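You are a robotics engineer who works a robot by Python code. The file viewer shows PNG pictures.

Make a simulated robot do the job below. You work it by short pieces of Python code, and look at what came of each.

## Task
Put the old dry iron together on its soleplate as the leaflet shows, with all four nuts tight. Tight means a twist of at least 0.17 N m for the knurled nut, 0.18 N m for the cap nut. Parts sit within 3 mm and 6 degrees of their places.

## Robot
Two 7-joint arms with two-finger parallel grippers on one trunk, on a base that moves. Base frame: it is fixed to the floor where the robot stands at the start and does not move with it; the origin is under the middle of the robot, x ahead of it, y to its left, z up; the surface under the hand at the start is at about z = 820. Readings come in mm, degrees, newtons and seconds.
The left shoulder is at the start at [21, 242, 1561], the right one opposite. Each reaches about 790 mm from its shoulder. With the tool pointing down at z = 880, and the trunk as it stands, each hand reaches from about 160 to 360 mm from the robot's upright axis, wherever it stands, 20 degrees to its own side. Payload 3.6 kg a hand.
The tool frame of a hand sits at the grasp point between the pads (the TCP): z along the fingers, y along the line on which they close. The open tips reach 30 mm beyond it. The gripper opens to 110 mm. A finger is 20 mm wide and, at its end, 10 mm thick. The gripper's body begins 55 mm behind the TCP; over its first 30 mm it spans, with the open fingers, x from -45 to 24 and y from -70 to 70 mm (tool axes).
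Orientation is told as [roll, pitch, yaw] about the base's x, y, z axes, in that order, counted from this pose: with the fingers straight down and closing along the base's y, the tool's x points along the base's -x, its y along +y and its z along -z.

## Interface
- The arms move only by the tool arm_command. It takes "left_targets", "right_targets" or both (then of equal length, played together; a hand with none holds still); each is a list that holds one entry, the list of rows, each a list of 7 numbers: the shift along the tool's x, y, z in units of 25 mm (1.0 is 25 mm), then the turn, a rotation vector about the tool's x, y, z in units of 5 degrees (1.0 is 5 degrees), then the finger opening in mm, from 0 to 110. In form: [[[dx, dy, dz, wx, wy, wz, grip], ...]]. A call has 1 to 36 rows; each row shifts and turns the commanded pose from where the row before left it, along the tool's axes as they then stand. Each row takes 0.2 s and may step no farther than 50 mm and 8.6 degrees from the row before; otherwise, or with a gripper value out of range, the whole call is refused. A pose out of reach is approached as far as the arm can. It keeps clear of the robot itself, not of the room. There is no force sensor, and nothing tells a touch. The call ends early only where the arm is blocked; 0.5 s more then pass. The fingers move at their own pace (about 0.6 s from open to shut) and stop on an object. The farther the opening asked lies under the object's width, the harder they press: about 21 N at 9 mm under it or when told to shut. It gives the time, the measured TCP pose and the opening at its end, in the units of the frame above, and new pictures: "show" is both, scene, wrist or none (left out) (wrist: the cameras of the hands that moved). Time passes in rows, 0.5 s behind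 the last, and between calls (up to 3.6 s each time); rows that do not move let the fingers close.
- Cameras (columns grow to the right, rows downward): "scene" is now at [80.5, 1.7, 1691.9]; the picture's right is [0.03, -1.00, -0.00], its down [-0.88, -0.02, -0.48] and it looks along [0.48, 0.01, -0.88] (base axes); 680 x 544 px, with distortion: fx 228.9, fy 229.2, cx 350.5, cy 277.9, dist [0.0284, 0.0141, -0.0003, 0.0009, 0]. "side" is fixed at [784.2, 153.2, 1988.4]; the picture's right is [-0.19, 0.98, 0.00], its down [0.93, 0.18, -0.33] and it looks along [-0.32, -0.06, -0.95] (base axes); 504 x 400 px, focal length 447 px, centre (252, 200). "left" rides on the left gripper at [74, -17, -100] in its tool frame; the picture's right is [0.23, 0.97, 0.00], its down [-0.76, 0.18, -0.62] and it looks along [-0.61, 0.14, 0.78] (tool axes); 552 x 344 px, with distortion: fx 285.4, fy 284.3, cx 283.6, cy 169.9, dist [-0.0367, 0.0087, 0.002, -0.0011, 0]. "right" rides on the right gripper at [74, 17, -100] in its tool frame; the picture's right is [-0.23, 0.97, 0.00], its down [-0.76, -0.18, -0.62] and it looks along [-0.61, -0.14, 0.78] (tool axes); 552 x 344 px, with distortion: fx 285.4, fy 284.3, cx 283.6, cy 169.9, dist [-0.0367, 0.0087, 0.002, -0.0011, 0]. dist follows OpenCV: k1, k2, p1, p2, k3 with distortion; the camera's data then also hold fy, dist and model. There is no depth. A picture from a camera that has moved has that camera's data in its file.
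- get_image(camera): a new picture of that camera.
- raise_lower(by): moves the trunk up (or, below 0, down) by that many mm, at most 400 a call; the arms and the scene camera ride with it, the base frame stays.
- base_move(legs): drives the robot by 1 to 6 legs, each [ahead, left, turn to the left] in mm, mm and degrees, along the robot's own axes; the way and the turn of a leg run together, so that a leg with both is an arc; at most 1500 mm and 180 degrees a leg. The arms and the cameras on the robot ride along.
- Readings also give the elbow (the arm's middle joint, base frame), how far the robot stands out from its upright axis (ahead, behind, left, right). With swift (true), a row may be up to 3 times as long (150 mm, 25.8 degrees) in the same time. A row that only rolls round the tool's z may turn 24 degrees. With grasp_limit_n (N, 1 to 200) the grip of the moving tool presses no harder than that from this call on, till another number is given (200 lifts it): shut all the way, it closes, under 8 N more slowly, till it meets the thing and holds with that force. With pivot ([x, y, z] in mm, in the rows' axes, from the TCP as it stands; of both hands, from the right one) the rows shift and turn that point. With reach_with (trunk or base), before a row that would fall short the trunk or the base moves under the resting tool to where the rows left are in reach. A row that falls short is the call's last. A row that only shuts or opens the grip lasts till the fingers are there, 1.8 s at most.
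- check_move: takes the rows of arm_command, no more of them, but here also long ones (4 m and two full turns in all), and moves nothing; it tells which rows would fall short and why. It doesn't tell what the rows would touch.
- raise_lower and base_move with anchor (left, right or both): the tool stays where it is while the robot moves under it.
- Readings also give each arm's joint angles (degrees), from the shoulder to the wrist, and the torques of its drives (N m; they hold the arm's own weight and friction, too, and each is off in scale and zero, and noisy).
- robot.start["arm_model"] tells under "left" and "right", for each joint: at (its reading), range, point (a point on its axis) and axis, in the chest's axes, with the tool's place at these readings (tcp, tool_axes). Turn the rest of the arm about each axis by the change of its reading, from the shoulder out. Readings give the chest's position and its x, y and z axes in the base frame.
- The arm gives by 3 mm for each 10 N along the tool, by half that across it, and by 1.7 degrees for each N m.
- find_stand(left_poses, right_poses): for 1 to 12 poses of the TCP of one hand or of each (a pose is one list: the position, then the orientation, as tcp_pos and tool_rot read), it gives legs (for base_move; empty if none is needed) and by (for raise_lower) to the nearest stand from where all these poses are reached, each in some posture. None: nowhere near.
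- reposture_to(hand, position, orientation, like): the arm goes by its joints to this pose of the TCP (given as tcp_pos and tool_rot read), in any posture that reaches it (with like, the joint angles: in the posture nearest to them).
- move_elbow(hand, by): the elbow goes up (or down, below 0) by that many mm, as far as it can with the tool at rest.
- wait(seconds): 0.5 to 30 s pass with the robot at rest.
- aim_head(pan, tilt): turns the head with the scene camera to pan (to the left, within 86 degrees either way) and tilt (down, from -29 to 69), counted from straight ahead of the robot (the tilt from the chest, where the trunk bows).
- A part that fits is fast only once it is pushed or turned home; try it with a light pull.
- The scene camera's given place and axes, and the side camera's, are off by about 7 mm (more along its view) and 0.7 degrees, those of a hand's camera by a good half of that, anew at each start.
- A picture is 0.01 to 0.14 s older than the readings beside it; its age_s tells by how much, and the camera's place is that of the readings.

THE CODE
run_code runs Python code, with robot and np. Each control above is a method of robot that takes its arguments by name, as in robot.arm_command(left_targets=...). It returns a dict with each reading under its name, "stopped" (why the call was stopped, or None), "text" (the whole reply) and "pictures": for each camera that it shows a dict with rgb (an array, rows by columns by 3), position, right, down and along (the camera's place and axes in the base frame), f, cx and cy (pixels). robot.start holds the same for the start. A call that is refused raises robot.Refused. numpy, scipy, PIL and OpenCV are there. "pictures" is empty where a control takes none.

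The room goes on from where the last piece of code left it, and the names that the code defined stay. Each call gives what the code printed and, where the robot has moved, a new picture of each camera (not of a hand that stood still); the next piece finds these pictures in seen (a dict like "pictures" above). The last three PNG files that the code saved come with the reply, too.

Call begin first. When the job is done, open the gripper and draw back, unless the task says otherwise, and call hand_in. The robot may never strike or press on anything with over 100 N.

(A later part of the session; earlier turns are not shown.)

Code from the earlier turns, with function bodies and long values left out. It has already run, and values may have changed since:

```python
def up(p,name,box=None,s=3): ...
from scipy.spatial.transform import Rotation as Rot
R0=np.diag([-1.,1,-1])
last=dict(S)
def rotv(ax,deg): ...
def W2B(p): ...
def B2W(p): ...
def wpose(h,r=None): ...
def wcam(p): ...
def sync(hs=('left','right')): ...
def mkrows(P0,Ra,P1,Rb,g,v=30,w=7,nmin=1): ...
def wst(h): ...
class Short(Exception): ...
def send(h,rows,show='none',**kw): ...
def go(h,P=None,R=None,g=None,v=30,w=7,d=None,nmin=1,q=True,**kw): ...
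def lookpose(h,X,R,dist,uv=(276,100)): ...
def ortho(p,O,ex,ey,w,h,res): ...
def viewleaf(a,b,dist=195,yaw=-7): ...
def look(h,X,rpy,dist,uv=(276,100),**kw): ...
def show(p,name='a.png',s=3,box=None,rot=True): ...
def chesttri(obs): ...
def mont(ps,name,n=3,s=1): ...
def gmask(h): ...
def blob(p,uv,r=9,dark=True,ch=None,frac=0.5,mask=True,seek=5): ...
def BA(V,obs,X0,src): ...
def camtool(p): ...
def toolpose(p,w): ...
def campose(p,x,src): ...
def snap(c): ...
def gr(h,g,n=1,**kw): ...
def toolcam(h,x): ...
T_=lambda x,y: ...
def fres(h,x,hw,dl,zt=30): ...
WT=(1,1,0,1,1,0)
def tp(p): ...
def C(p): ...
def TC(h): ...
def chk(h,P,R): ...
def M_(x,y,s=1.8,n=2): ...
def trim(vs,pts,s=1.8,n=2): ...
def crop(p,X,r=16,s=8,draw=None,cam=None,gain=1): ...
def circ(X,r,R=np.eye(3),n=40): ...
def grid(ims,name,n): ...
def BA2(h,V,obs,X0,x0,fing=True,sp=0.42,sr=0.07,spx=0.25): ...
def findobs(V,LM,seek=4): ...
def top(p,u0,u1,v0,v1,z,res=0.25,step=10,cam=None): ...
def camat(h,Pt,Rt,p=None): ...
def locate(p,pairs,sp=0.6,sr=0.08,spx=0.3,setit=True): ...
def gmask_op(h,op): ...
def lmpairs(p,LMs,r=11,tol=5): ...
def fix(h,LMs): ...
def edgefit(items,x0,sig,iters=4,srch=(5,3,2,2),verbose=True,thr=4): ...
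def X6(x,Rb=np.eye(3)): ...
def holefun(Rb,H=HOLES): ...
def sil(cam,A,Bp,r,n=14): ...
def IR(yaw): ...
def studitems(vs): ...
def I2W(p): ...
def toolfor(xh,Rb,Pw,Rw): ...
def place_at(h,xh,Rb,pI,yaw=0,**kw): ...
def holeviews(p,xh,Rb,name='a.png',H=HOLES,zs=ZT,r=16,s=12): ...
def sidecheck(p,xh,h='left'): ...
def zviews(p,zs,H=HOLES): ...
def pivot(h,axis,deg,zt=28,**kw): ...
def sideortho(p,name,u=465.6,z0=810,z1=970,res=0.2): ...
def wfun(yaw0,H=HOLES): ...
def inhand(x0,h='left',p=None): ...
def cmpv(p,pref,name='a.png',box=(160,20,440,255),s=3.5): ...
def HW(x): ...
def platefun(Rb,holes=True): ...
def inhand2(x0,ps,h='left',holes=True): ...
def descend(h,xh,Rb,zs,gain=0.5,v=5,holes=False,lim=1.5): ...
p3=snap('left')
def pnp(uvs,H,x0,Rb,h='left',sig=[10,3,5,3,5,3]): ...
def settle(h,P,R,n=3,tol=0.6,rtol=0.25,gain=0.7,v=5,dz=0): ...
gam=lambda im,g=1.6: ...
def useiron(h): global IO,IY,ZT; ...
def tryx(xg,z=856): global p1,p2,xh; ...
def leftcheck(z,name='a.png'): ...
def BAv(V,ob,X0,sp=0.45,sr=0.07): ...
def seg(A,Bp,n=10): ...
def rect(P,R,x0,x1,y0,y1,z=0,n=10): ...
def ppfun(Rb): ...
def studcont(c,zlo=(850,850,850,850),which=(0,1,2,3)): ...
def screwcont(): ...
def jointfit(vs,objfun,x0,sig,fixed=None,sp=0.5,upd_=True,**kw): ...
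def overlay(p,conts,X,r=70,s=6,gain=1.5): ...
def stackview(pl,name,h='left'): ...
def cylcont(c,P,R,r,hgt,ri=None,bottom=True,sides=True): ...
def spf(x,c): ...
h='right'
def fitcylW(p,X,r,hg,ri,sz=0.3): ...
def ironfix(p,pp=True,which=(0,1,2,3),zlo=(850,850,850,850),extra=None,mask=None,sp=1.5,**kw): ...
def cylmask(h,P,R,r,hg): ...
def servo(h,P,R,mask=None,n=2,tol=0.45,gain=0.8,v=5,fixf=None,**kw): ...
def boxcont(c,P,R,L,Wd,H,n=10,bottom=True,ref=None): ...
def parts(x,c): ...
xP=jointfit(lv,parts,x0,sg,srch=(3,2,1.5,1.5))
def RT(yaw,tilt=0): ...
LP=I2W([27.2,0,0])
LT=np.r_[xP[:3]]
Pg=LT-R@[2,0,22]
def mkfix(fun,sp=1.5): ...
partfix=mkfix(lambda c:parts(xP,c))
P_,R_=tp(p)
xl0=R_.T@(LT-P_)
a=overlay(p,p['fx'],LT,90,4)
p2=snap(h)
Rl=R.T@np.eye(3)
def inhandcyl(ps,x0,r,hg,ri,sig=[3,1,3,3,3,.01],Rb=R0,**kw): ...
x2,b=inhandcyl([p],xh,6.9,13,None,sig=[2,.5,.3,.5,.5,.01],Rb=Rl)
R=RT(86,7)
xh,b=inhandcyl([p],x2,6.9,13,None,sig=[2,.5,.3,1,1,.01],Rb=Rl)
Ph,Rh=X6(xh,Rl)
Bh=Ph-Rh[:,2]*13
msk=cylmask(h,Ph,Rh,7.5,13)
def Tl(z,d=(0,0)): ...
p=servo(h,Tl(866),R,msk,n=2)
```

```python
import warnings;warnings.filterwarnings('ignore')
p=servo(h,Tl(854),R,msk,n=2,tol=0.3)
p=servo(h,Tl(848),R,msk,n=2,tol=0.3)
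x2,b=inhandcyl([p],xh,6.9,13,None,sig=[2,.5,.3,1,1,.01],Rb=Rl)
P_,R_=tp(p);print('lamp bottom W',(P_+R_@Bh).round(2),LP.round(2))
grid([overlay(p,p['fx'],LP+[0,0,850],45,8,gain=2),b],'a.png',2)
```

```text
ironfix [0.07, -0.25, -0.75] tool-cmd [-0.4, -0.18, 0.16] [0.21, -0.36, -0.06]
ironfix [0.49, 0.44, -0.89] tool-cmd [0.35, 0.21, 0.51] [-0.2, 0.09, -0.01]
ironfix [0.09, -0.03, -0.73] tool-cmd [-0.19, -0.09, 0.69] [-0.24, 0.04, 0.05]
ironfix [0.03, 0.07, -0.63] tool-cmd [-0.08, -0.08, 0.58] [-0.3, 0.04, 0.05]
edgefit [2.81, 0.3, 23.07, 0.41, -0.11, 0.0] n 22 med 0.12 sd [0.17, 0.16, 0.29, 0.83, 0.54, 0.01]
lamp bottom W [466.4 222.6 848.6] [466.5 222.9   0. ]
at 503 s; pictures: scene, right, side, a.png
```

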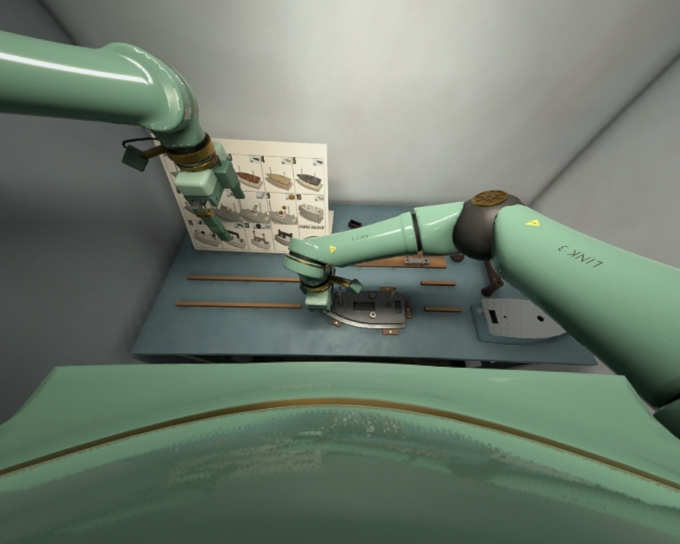

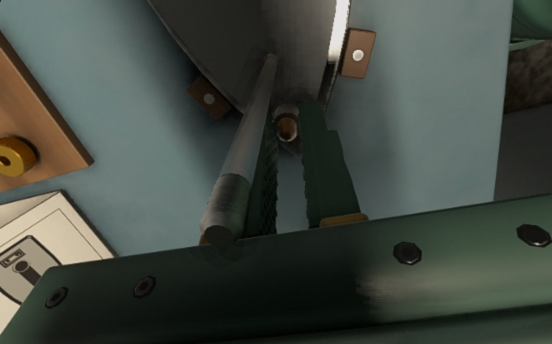

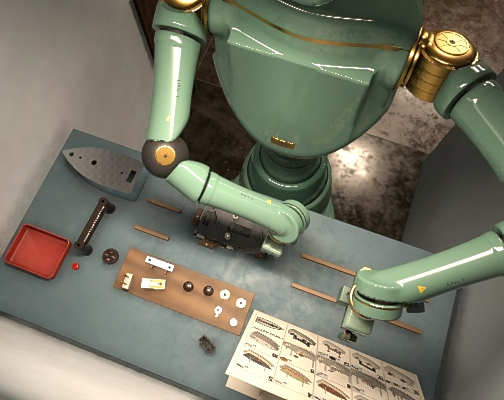

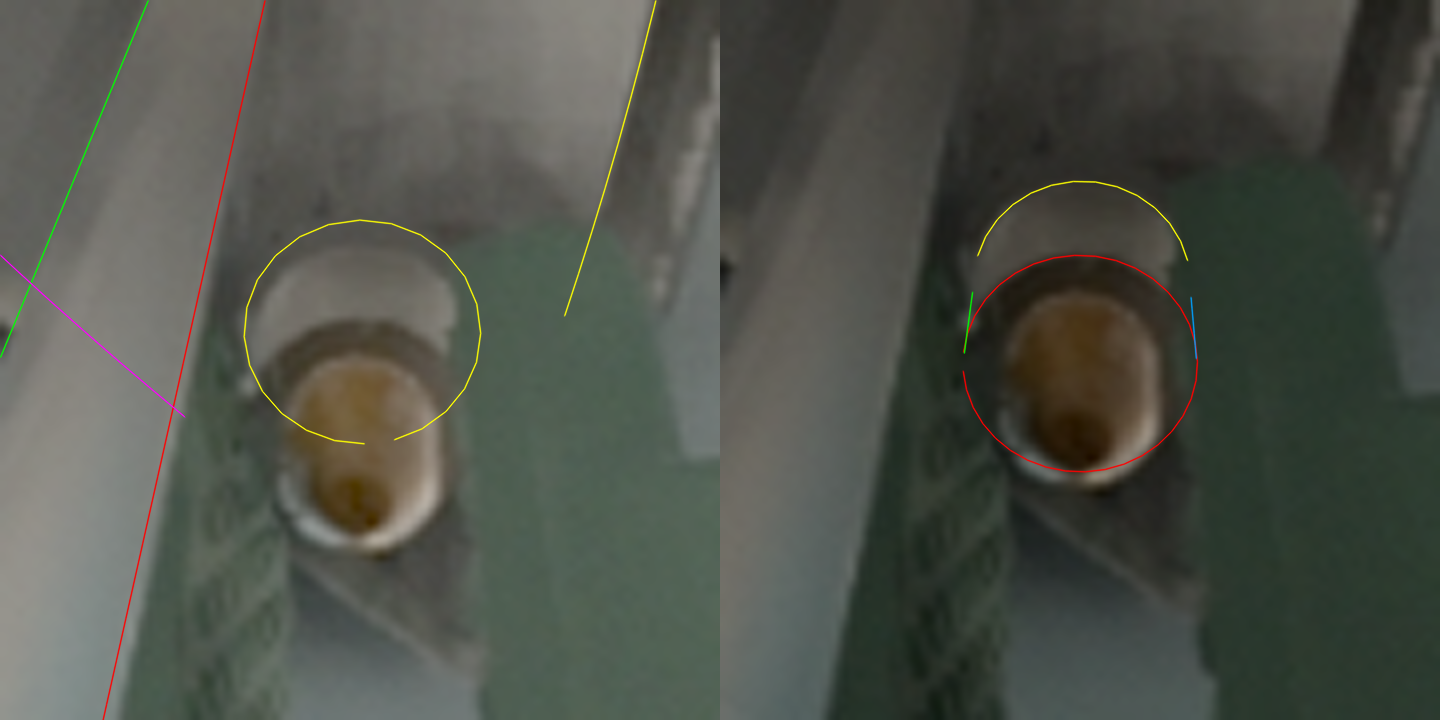

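```python
ims=[]
for z in (844,841.8):
    go(h,Tl(z),R,v=2);p=snap(h);fx=ironfix(p,mask=msk)
    x2,b=inhandcyl([p],xh,6.9,13,None,sig=[2,.5,1,1,1,.01],Rb=Rl,bottom=False)
    P_,R_=tp(p);print('lamp bottom W',(P_+R_@Bh).round(2));ims.append(crop(p,xh[:3],45,8,cam=TC(h),gain=2))
grid(ims,'a.png',2)
```

```text
right [467.  227.5 879.9] [ 0.1  7.2 85.9] op 12.8 err [-0.  -0.9  0.3] [-0.2  0.1 -0.1] elb [ 453.7  -17.9 1176.3] q [  71   -4 -110   81 -138   92  159]
ironfix [0.6, -0.06, -0.57] tool-cmd [0.49, -0.62, 0.04] [-0.22, 0.07, -0.04]
edgefit [2.85, 0.38, 23.08, 0.06, -0.18, -0.0] n 14 med 0.04 sd [0.45, 0.21, 0.82, 1.0, 0.92, 0.01]
lamp bottom W [466.9 222.1 844.1]
right [466.8 227.5 879.8] [-0.1  7.2 85.9] op 12.9 err [-0.2 -1.   2.4] [-0.2 -0.1 -0.1] elb [ 453.7  -17.9 1176.3] q [  70   -4 -110   81 -138   92  159]
ironfix [0.25, -0.44, -0.93] tool-cmd [0.35, -0.52, 1.92] [-0.13, -0.12, -0.06]
edgefit [2.8, 0.39, 23.13, 0.08, -0.15, -0.0] n 14 med 0.08 sd [0.46, 0.21, 0.83, 0.99, 0.92, 0.01]
lamp bottom W [466.9 222.3 843.7]
at 504 s; pictures: scene, right, side, a.png
```

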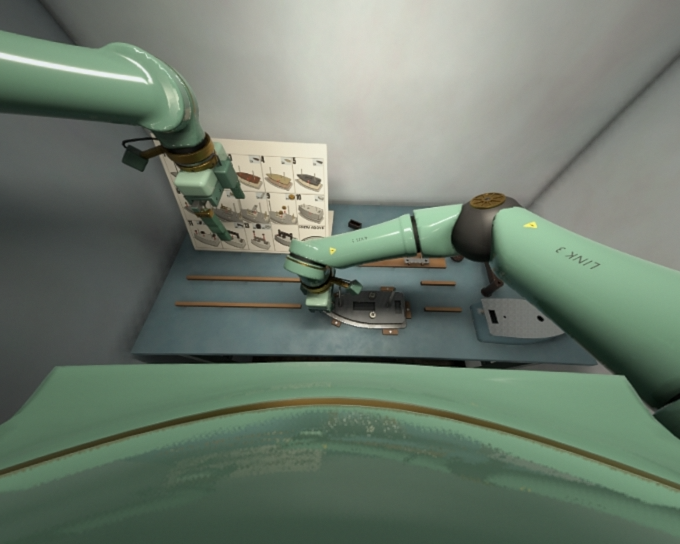

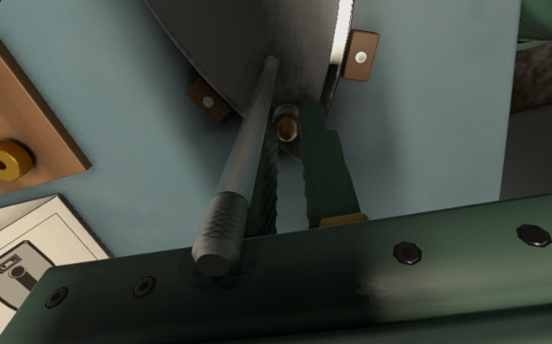

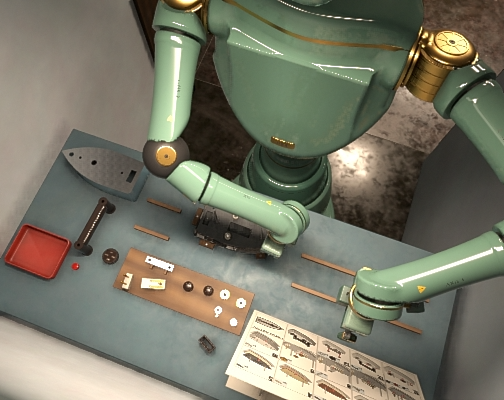

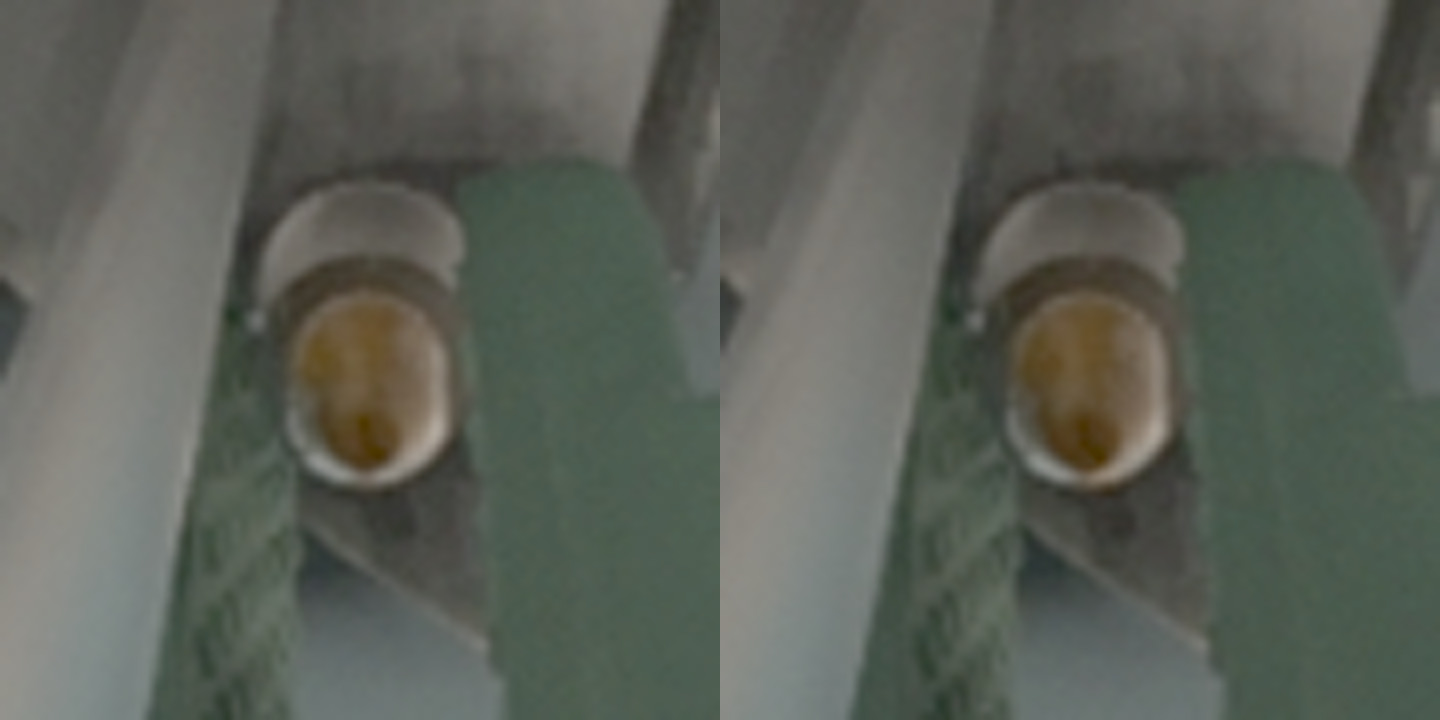

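```python
print([k for k in last if 'right' in k]);print(last['right_torques'] if 'right_torques' in last else '')
go(h,Tl(840.5,(-0.4,0.7)),R,v=2);p=snap(h);fx=ironfix(p,mask=msk)
P_,R_=tp(p);print('lamp bottom W',(P_+R_@Bh).round(2))
x2,b=inhandcyl([p],xh,6.9,13,None,sig=[2,.5,1,1,1,.01],Rb=Rl,bottom=False)
grid([crop(p,xh[:3],45,8,cam=TC(h),gain=2),overlay(p,fx,LP+[0,0,850],45,8,gain=2)],'a.png',2)
```

```text
['right_tcp_pos', 'right_tool_rot', 'right_opening', 'right_joint angles', 'right_joint torques', 'right_elbow', "right joints allow a turn about the tool's z of"]

right [466.8 227.5 879.8] [-0.1  7.2 85.9] op 12.9 err [ 0.2 -1.7  3.7] [-0.2 -0.1 -0.1] elb [ 453.7  -17.9 1176.3] q [  70   -4 -110   81 -138   92  159]
ironfix [0.28, -0.55, -0.65] tool-cmd [0.75, -1.29, 3.49] [-0.1, -0.12, -0.07]
lamp bottom W [466.9 222.2 844. ]
edgefit [2.9, 0.4, 23.0, 0.03, -0.25, -0.0] n 14 med 0.06 sd [0.46, 0.21, 0.83, 1.0, 0.93, 0.01]
at 504 s; pictures: scene, side, a.png
```

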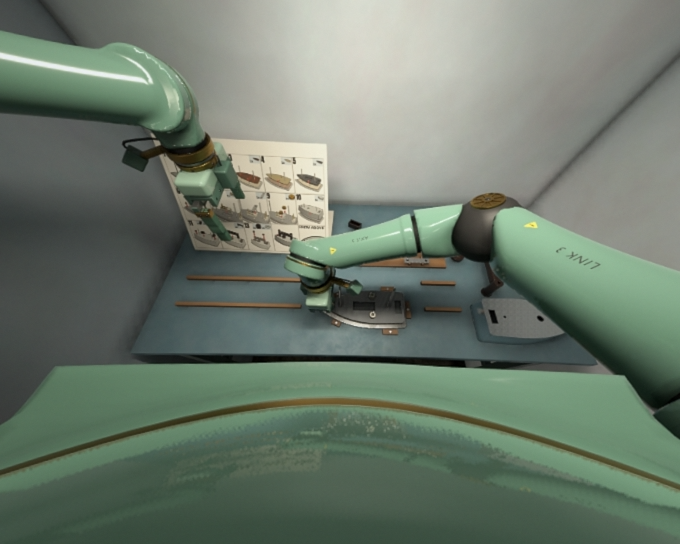

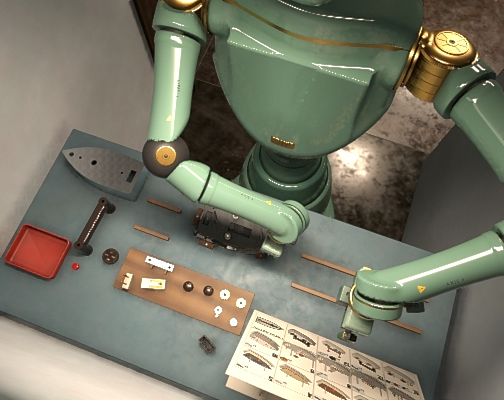

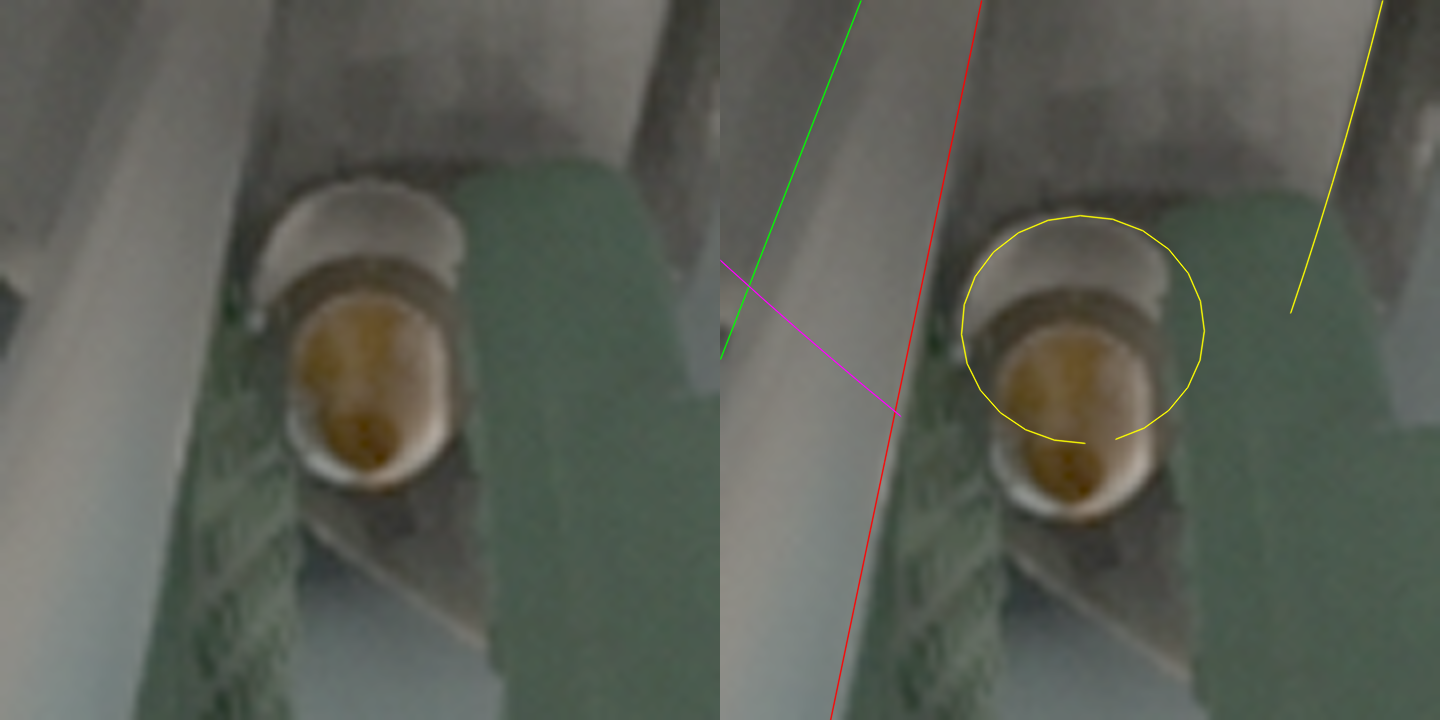

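```python
def probe(Tf,R,pts,msk,Bh,v=2):
    for z,d in pts:
        go(h,Tf(z,d),R,v=v,q=False);p=snap(h);
        import io,contextlib
        with contextlib.redirect_stdout(io.StringIO()):fx=ironfix(p,mask=msk)
        P_,R_=tp(p);print('cmd',z,d,'->',(P_+R_@Bh-(Tf(0)+R@Bh)).round(2),'raw',(p['tcp'][0]+R_@Bh-(Tf(0)+R@Bh)).round(1))
    p['fx']=fx;return p
p=probe(Tl,R,[(843.3,(-0.4,0.7)),(843.3,(-2,2)),(842,(-1.2,1.2)),(843.3,(-2.5,0)),(843.3,(0,2.5)),(843.3,(1.5,0.5)),(843,(-0.5,0.8))],msk,Bh)
grid([crop(p,xh[:3],45,8,cam=TC(h),gain=2),overlay(p,p['fx'],LP+[0,0,850],45,8,gain=2)],'a.png',2)
```

```text
cmd 843.3 (-0.4, 0.7) -> [  0.5  -0.2 843.7] raw [ -0.1  -0.7 844.4]
cmd 843.3 (-2, 2) -> [  0.7   0.3 842.8] raw [ -0.5  -0.5 843.6]
cmd 842 (-1.2, 1.2) -> [  0.5   0.5 842.4] raw [ -0.6  -0.4 843.6]
cmd 843.3 (-2.5, 0) -> [  0.1   0.5 842.3] raw [  0.6  -0.4 843.3]
cmd 843.3 (0, 2.5) -> [  0.1   0.5 842.2] raw [  0.6  -0.3 843.3]
cmd 843.3 (1.5, 0.5) -> [  0.3   0.6 842.5] raw [  0.9  -0.2 843.3]
cmd 843 (-0.5, 0.8) -> [  0.4   0.5 841.9] raw [  0.4  -0.1 844.5]
at 508 s; pictures: scene, side, a.png
```

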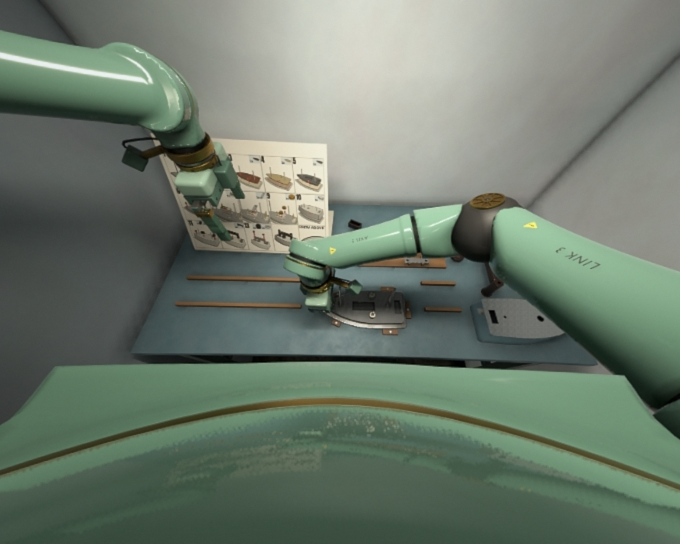

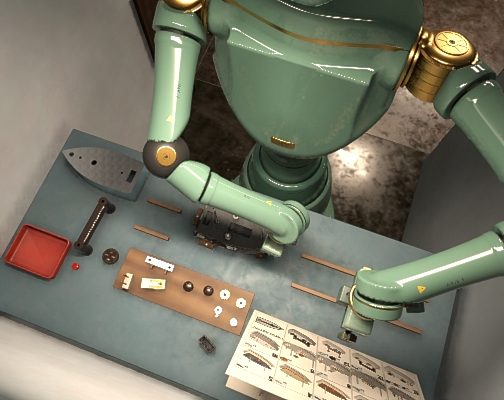

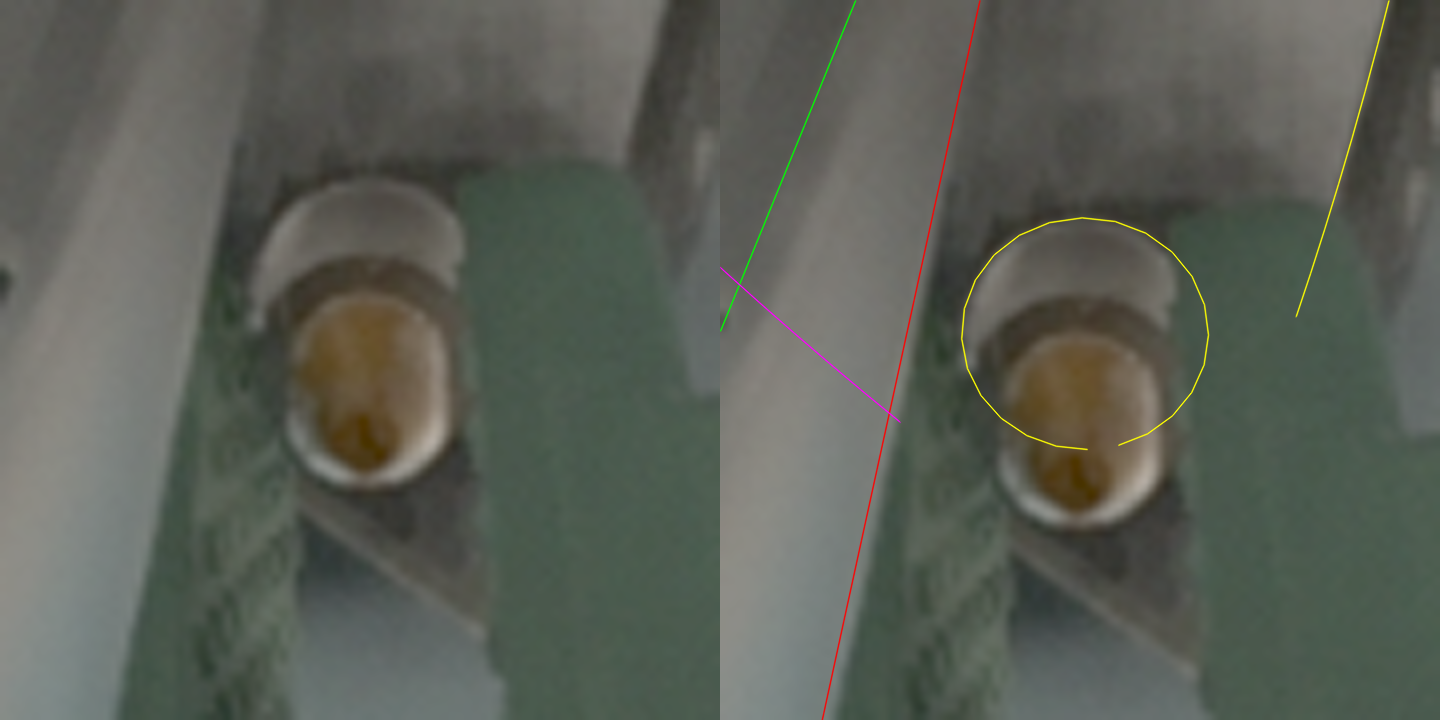

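```python
p=probe(Tl,R,[(841.5,(-0.5,0.8)),(840,(-0.5,0.8)),(838.5,(-0.5,0.8))],msk,Bh)
x2,b=inhandcyl([p],xh,6.9,13,None,sig=[2,.5,1,1,1,.01],Rb=Rl,bottom=False)
grid([crop(p,xh[:3],45,8,cam=TC(h),gain=2),overlay(p,p['fx'],LP+[0,0,850],45,8,gain=2)],'a.png',2)
```

```text
cmd 841.5 (-0.5, 0.8) -> [  0.4   0.5 842. ] raw [  0.4  -0.1 844.4]
cmd 840 (-0.5, 0.8) -> [  0.4   0.6 842.1] raw [  0.3  -0.  844.4]
cmd 838.5 (-0.5, 0.8) -> [  0.4   0.7 841.8] raw [  0.4  -0.  844.3]
edgefit [2.83, 0.29, 23.02, -0.02, -0.19, -0.0] n 14 med 0.09 sd [0.46, 0.21, 0.83, 1.02, 0.92, 0.01]
at 509 s; pictures: scene, side, a.png
```

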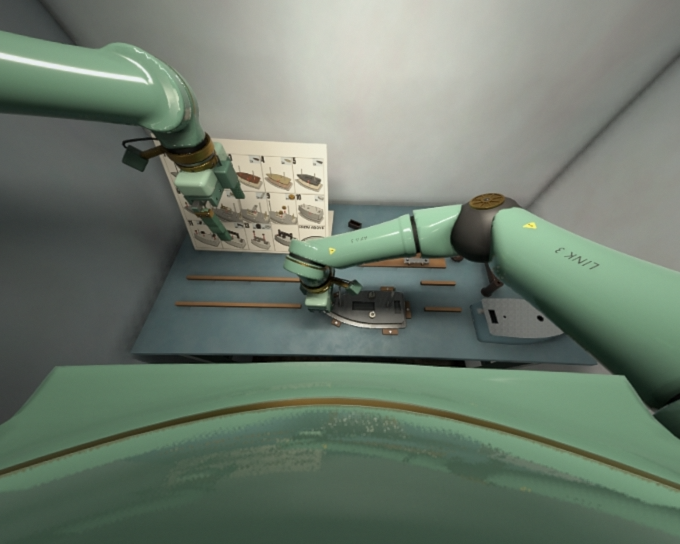

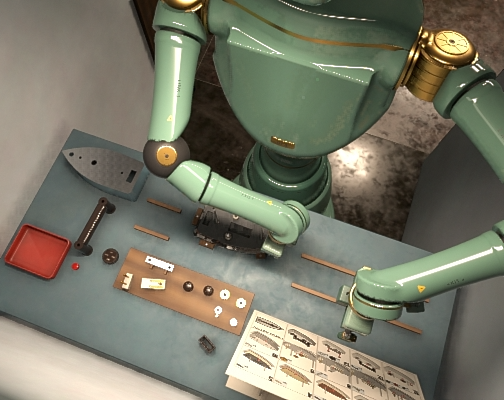

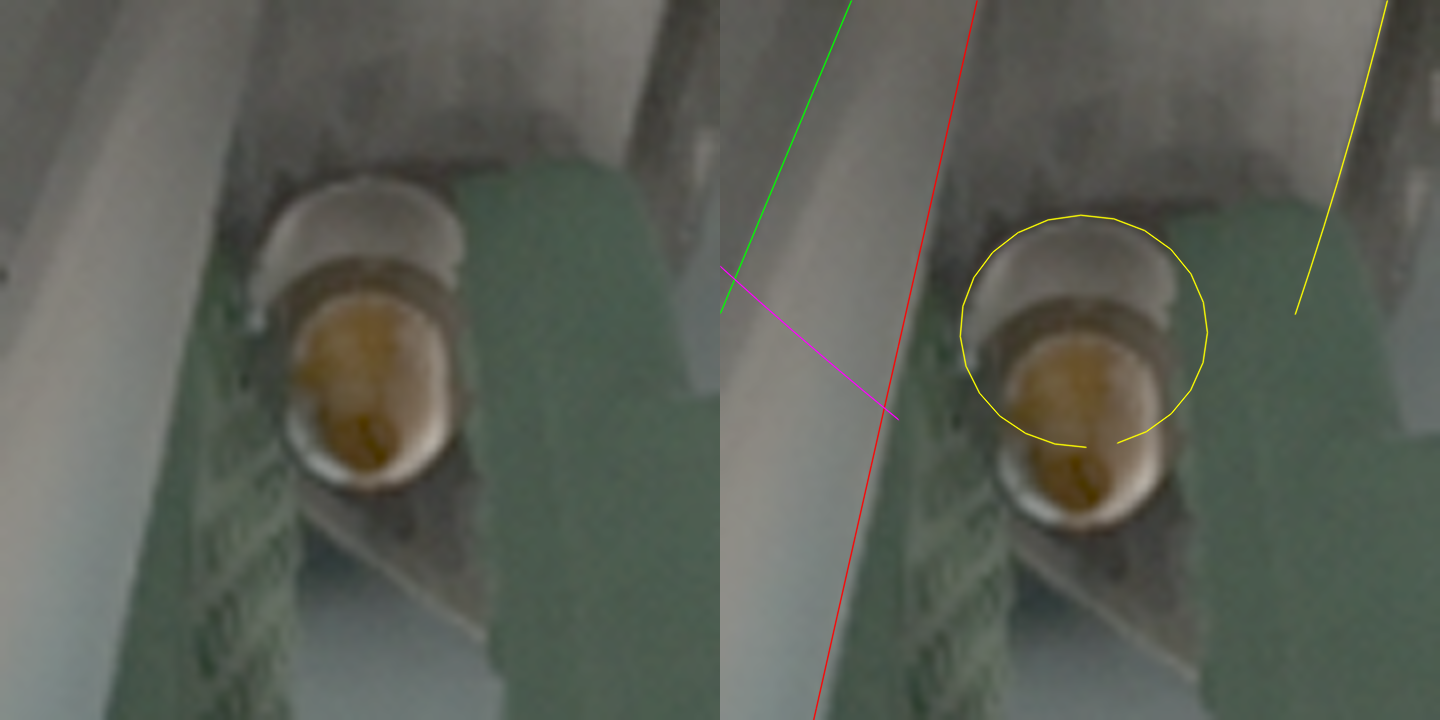

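```python
go(h,Tl(842.5,(-0.3,0.6)),R,v=3)
gr(h,26);p0=snap(h)
go(h,d=[0,0,14],v=5);p1=snap(h);ironfix(p1)
go(h,d=[0,5,30],v=10);p2=snap(h);ironfix(p2)
go(h,d=[0,5,90],v=20)
gr(h,60)
go(h,LP+[0,10,1020],[0,0,150])
def lookz(X,yaw,dist,tilt=0,uv=(285,100),zmin=995,**kw):
    R=RT(yaw,tilt);P=lookpose(h,X,R,dist,uv)
    assert P[2]>=zmin,P
    go(h,P,R,q=False,**kw);p=snap(h);return p
p3=lookz(LP+[0,0,850],180,255,tilt=-5);ironfix(p3)
xl=jointfit([p1,p2,p3],lambda x,c:cylcont(c,*X6(x),6.9,5,bottom=False),np.r_[LP[:2],855,0,0,0],[2,2,3,3,3,.01],upd_=False,sp=.2,srch=(3,2,1.5,1.5))
grid([overlay(p,cylcont(C(p),*X6(xl),6.9,xl[2]-846.1),LP+[0,0,850],30,8,gain=2) for p in (p0,p1,p2,p3)],'a.png',4)
```

```text
right [467.4 228.4 880. ] [ 0.   7.  85.9] op 12.8 err [ 0.6 -0.7  1.9] [-0.  -0.  -0.1] elb [ 453.7  -16.8 1174.4] q [  70   -4 -109   81 -138   92  159]
opening 25.8
right [466.1 230.  892.5] [-0.2  6.9 86. ] op 25.8 err [-0.6  1.   0.4] [ 0.1 -0.2  0. ] elb [ 456.2  -18.6 1184.6] q [  72   -3 -109   83 -138   94  159]
ironfix [0.56, -0.36, -2.38] tool-cmd [-0.04, 0.45, -2.21] [0.15, -0.13, 0.05]
right [465.4 233.9 922.4] [-0.1  6.9 86. ] op 25.8 err [-1.4 -0.1  0.3] [ 0.1 -0.1  0. ] elb [ 465.4  -18.8 1201.6] q [  75   -3 -107   86 -136   97  160]
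ironfix [1.1, -0.98, -2.73] tool-cmd [-0.11, 0.05, -2.23] [0.16, -0.11, 0.03]
right [ 464.3  238.2 1011.3] [-0.2  6.9 86. ] op 25.8 err [-2.5 -0.8 -0.8] [ 0.1 -0.2  0. ] elb [ 476.7  -23.8 1254.1] q [  85   -2 -101   94 -131  105  159]
opening 59.8
right [ 465.5  232.2 1020. ] [  0.   -0.3 150. ] op 59.8 err [-0.9 -0.7 -0. ] [0.1 0.3 0. ] elb [ 485.8  -48.8 1283.9] q [  91    2 -105  101 -122   90  103]
Traceback (most recent call last):
  File "code105", line 12, in <module>
    p3=lookz(LP+[0,0,850],180,255,tilt=-5);ironfix(p3)
  File "code105", line 10, in lookz
    assert P[2]>=zmin,P
           ^^^^^^^^^^
AssertionError: [507.6 216.8 978.7]
at 517 s; pictures: scene, right, side
```

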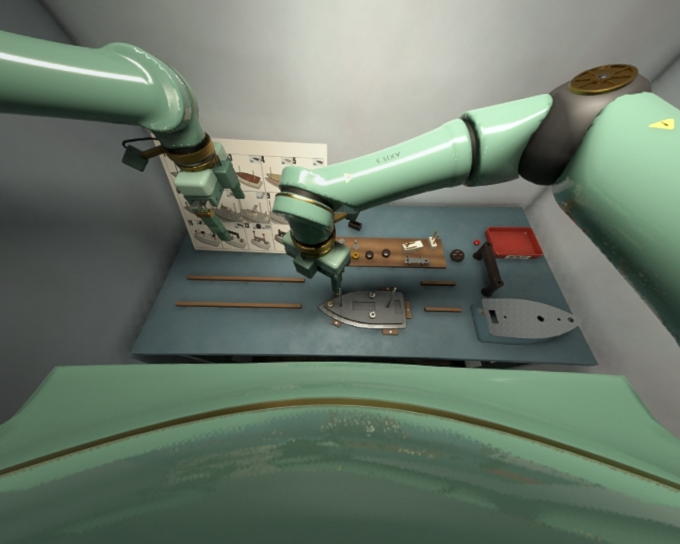

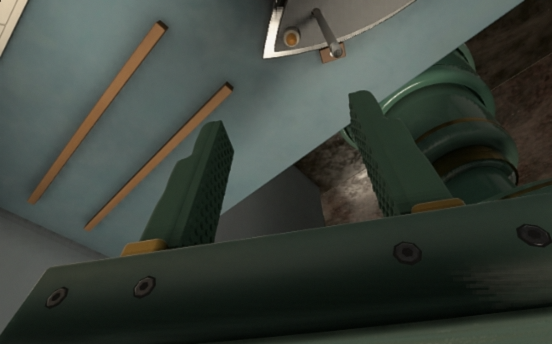

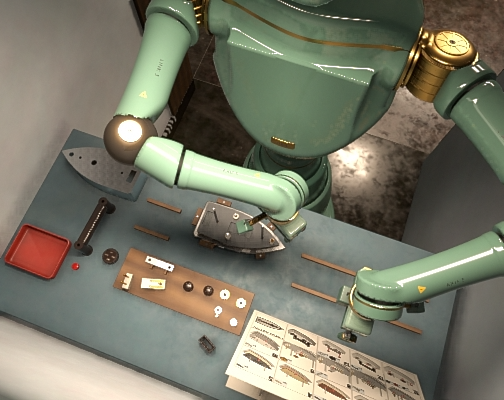

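```python
p3=lookz(LP+[0,0,850],180,300,tilt=-12);ironfix(p3)
xl=jointfit([p1,p2,p3],lambda x,c:cylcont(c,*X6(x),6.9,5,bottom=False),np.r_[LP[:2],855,0,0,0],[2,2,3,3,3,.01],upd_=False,sp=.2,srch=(3,2,1.5,1.5))
grid([overlay(p,cylcont(C(p),*X6(xl),6.9,xl[2]-846.1),LP+[0,0,850],30,8,gain=2) for p in (p0,p1,p2,p3)],'a.png',4)
grid([crop(p,LP+[0,0,850],30,8,gain=2) for p in (p0,p1,p2,p3)],'b.png',4)
```

```text
ironfix [1.12, 0.49, -0.1] tool-cmd [0.33, -0.69, -0.16] [0.28, 0.52, 0.22]
jointfit [466.72, 223.39, 855.14, -1.11, 1.01, -0.0] views [0.0, 0.1, 0.0, -0.1, 0.0, -0.0, 0.0, -0.6, 0.0]
at 519 s; pictures: scene, right, side, a.png, b.png
```

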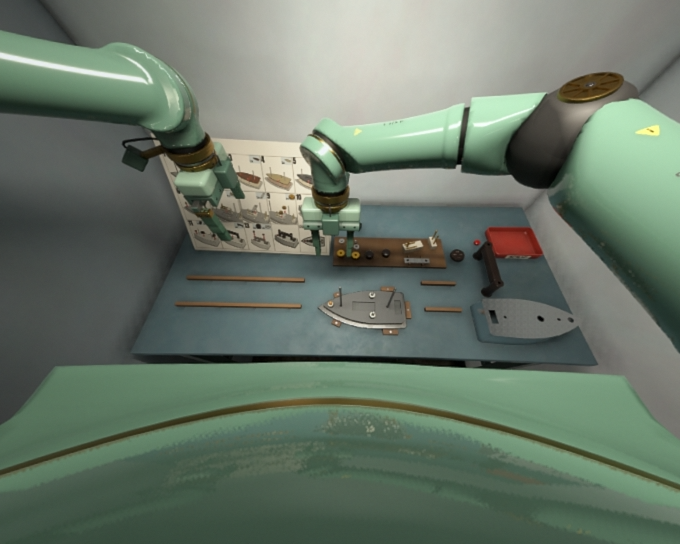

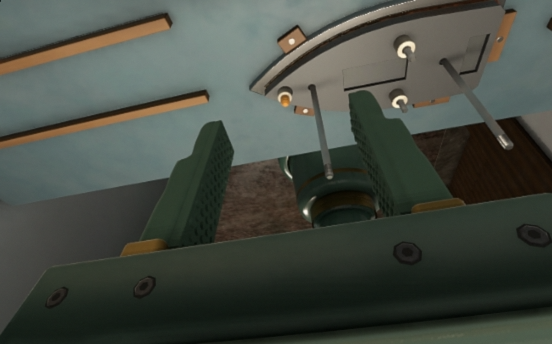

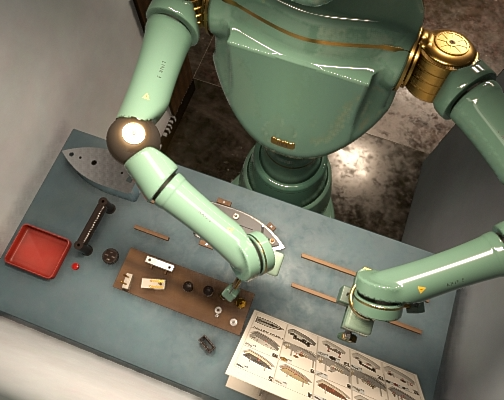

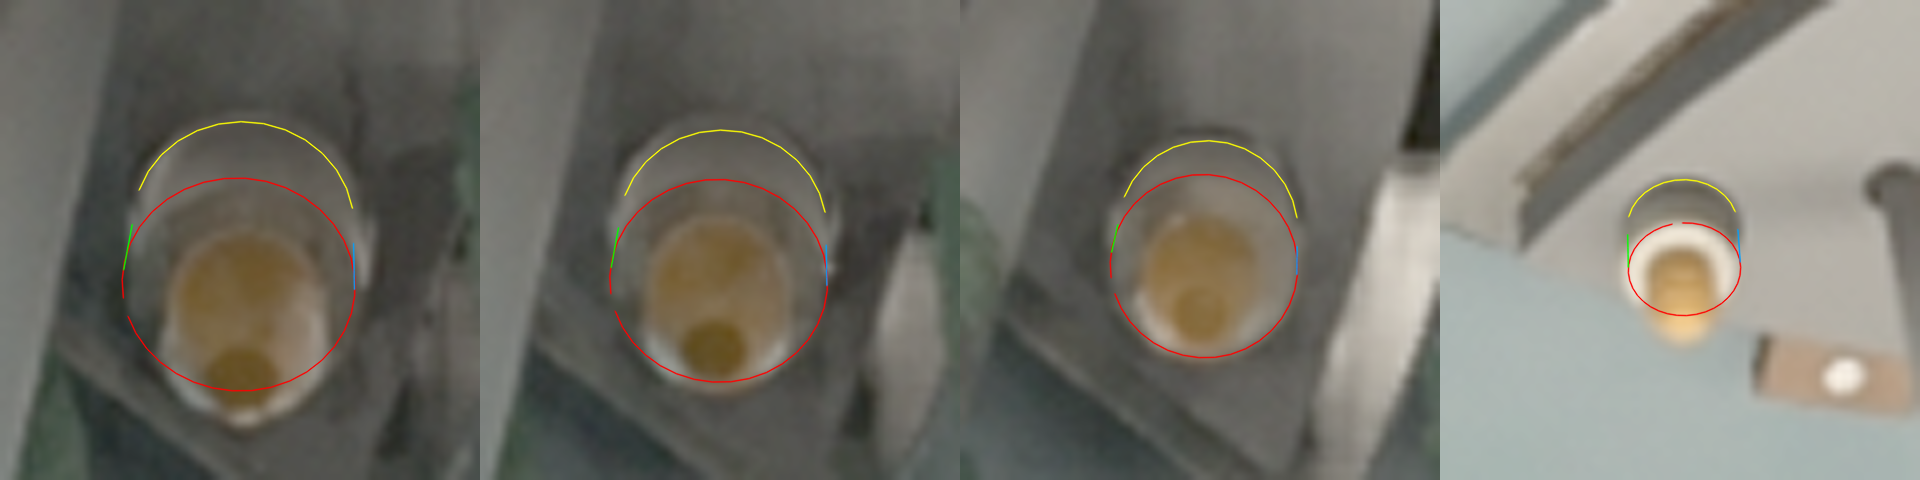

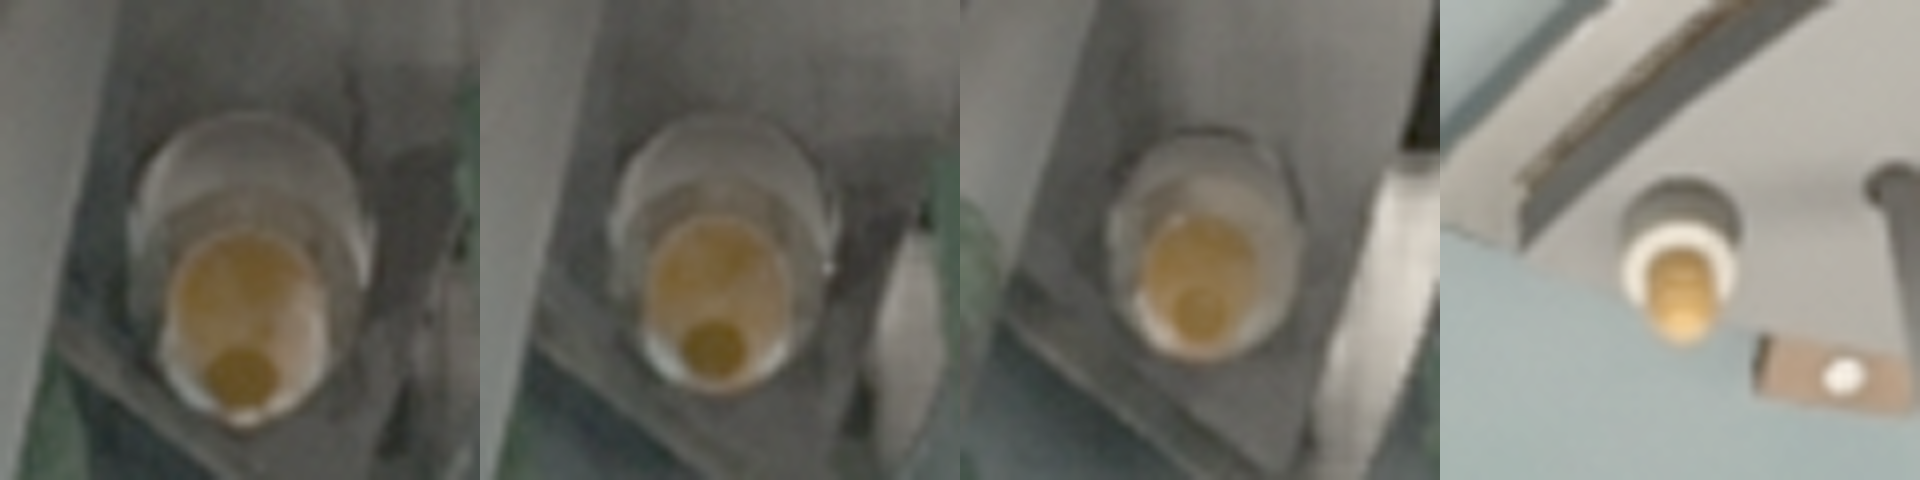

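```python
go(h,[600,60,1030],[0,0,-150],g=52,w=8,q=False)
TT=xP[4:7].copy();R=RT(-90+xP[7],7)
Pg=TT-R@[2,0,20]
go(h,Pg+[0,0,110],R,w=8)
p=servo(h,Pg+[0,0,62],R,n=1,v=15,fixf=partfix,srch=(4,2,1.5,1.5))
p=servo(h,Pg+[0,0,20],R,n=2,v=10,fixf=partfix,srch=(3,2,1.5,1.5))
up(overlay(p,p['fx'],TT,110,4),'a.png',None,1);wst(h)
```

```text
right [689.  -93.3 975.1] [  0.1   7.2 -85.1] op 51.9 err [-0.5 -0.9 -0.8] [ 0.2 -0.1  0.2] elb [ 441.2 -219.4 1279.9] q [  90   34 -114   64  -94   74  -90]
fix [0.37, 0.09, 0.23] tool-cmd [-0.84, -0.43, -0.1] [0.15, -0.1, 0.15]
fix [0.29, -0.11, -0.22] tool-cmd [-0.31, -0.29, 0.65] [0.2, -0.04, 0.17]
right [688.6 -92.5 886.6] [  0.1   7.2 -85.2] op 51.9 err [-1.  -0.1  0.7] [ 0.2 -0.1  0.1] elb [ 449.3 -184.6 1220.2] q [  78   28 -112   50  -92   67  -95]
at 525 s; pictures: scene, right, side, a.png
```

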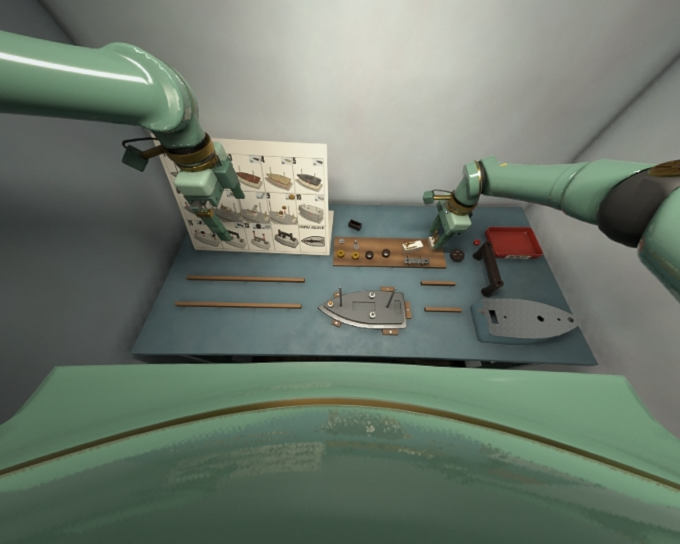

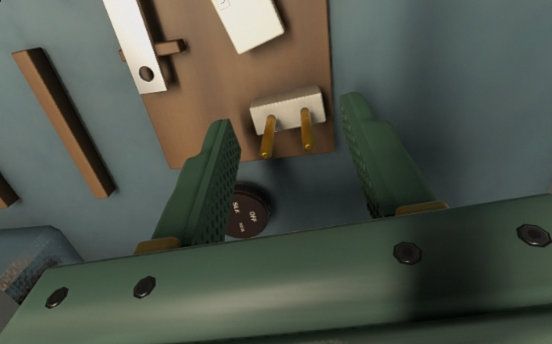

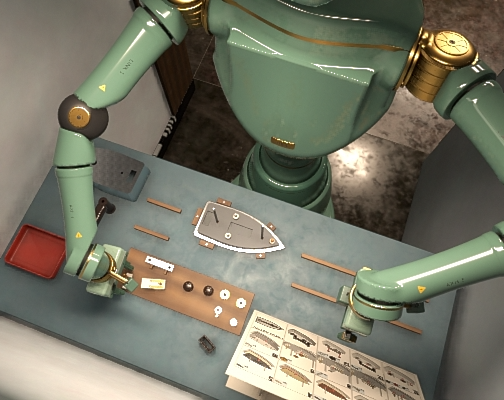

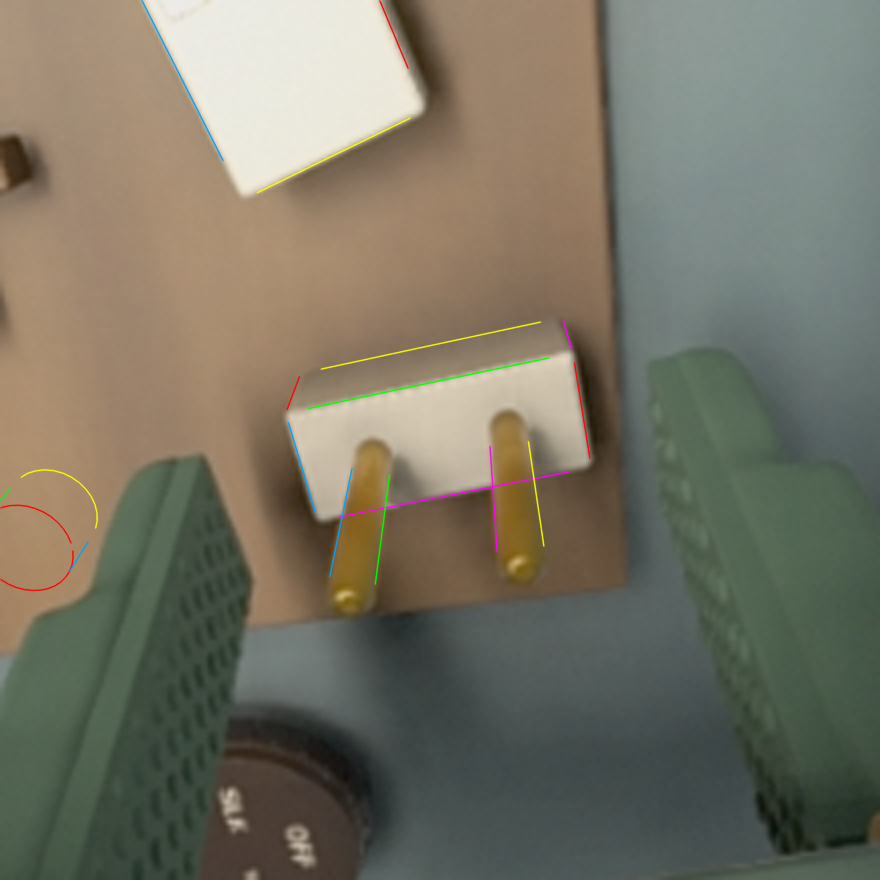

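```python
p=servo(h,Pg,R,n=2,v=6,fixf=partfix,srch=(3,2,1.5,1.5))
P_,R_=tp(p);xt0=R_.T@(TT-P_);Rt=R_.T@IR(xP[7]);print('in tool',xt0)
gr(h,0,grasp_limit_n=200);p1=snap(h)
go(h,d=[0,0,20],v=5);go(h,d=[0,0,40],v=15);p2=snap(h)
def termcont(c,P,R,ref,bottom=True):
    o=boxcont(c,P,R,xP[8],xP[9],16.8,bottom=bottom,ref=ref)
    for s in(-1,1):o+=sil(c,P+R@[s*9,0,5],P+R@[s*9,0,36],2.43,12)
    return o
def inhandf(ps,x0,Rb,cf,sig=[2,1,1,2,2,2],r=70,s=5,srch=(3,2,1.5,1.5),gain=1.3):
    h=ps[0]['hand'];c=TC(h)
    fun=lambda x:cf(c,*X6(x,Rb))
    x=edgefit([(p['rgb'],c,gmask_op(h,p['op']),fun) for p in ps],x0,sig,srch=srch)
    return x,crop(ps[-1],x[:3],r,s,[a for a,_ in fun(x)],cam=c,gain=gain)
tcf=lambda c,P,R:termcont(c,P,R,(xt0,Rt,38,16))
xh,a=inhandf([p1],np.r_[xt0,0,0,0],Rt,tcf)
xh,b=inhandf([p2],xh,Rt,tcf)
grid([a,b],'a.png',2)
```

```text
fix [-0.08, -0.34, 0.33] tool-cmd [-0.17, -0.03, -0.57] [0.12, -0.04, 0.21]
in tool [ 2.   0.2 19.4]
opening 36.9
right [689.5 -91.5 886.4] [  0.    7.1 -85.3] op 36.9 err [-0.   0.9  0.5] [0.1 0.  0. ] elb [ 448.1 -184.9 1217.4] q [  78   27 -112   49  -92   67  -95]
right [688.5 -92.6 925.6] [  0.1   7.1 -85.3] op 36.9 err [-1.1 -0.2 -0.3] [ 0.1 -0.1  0. ] elb [ 445.5 -202.6 1246.7] q [  84   31 -113   58  -93   70  -92]
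edgefit [1.35, 0.17, 21.01, -0.27, -0.51, -1.17] n 67 med 0.22 sd [0.34, 0.13, 0.63, 0.29, 0.46, 0.42]
edgefit [1.69, 0.18, 20.65, -0.26, -0.11, -0.7] n 66 med 0.16 sd [0.27, 0.11, 0.51, 0.23, 0.33, 0.33]
at 530 s; pictures: scene, right, side, a.png
```

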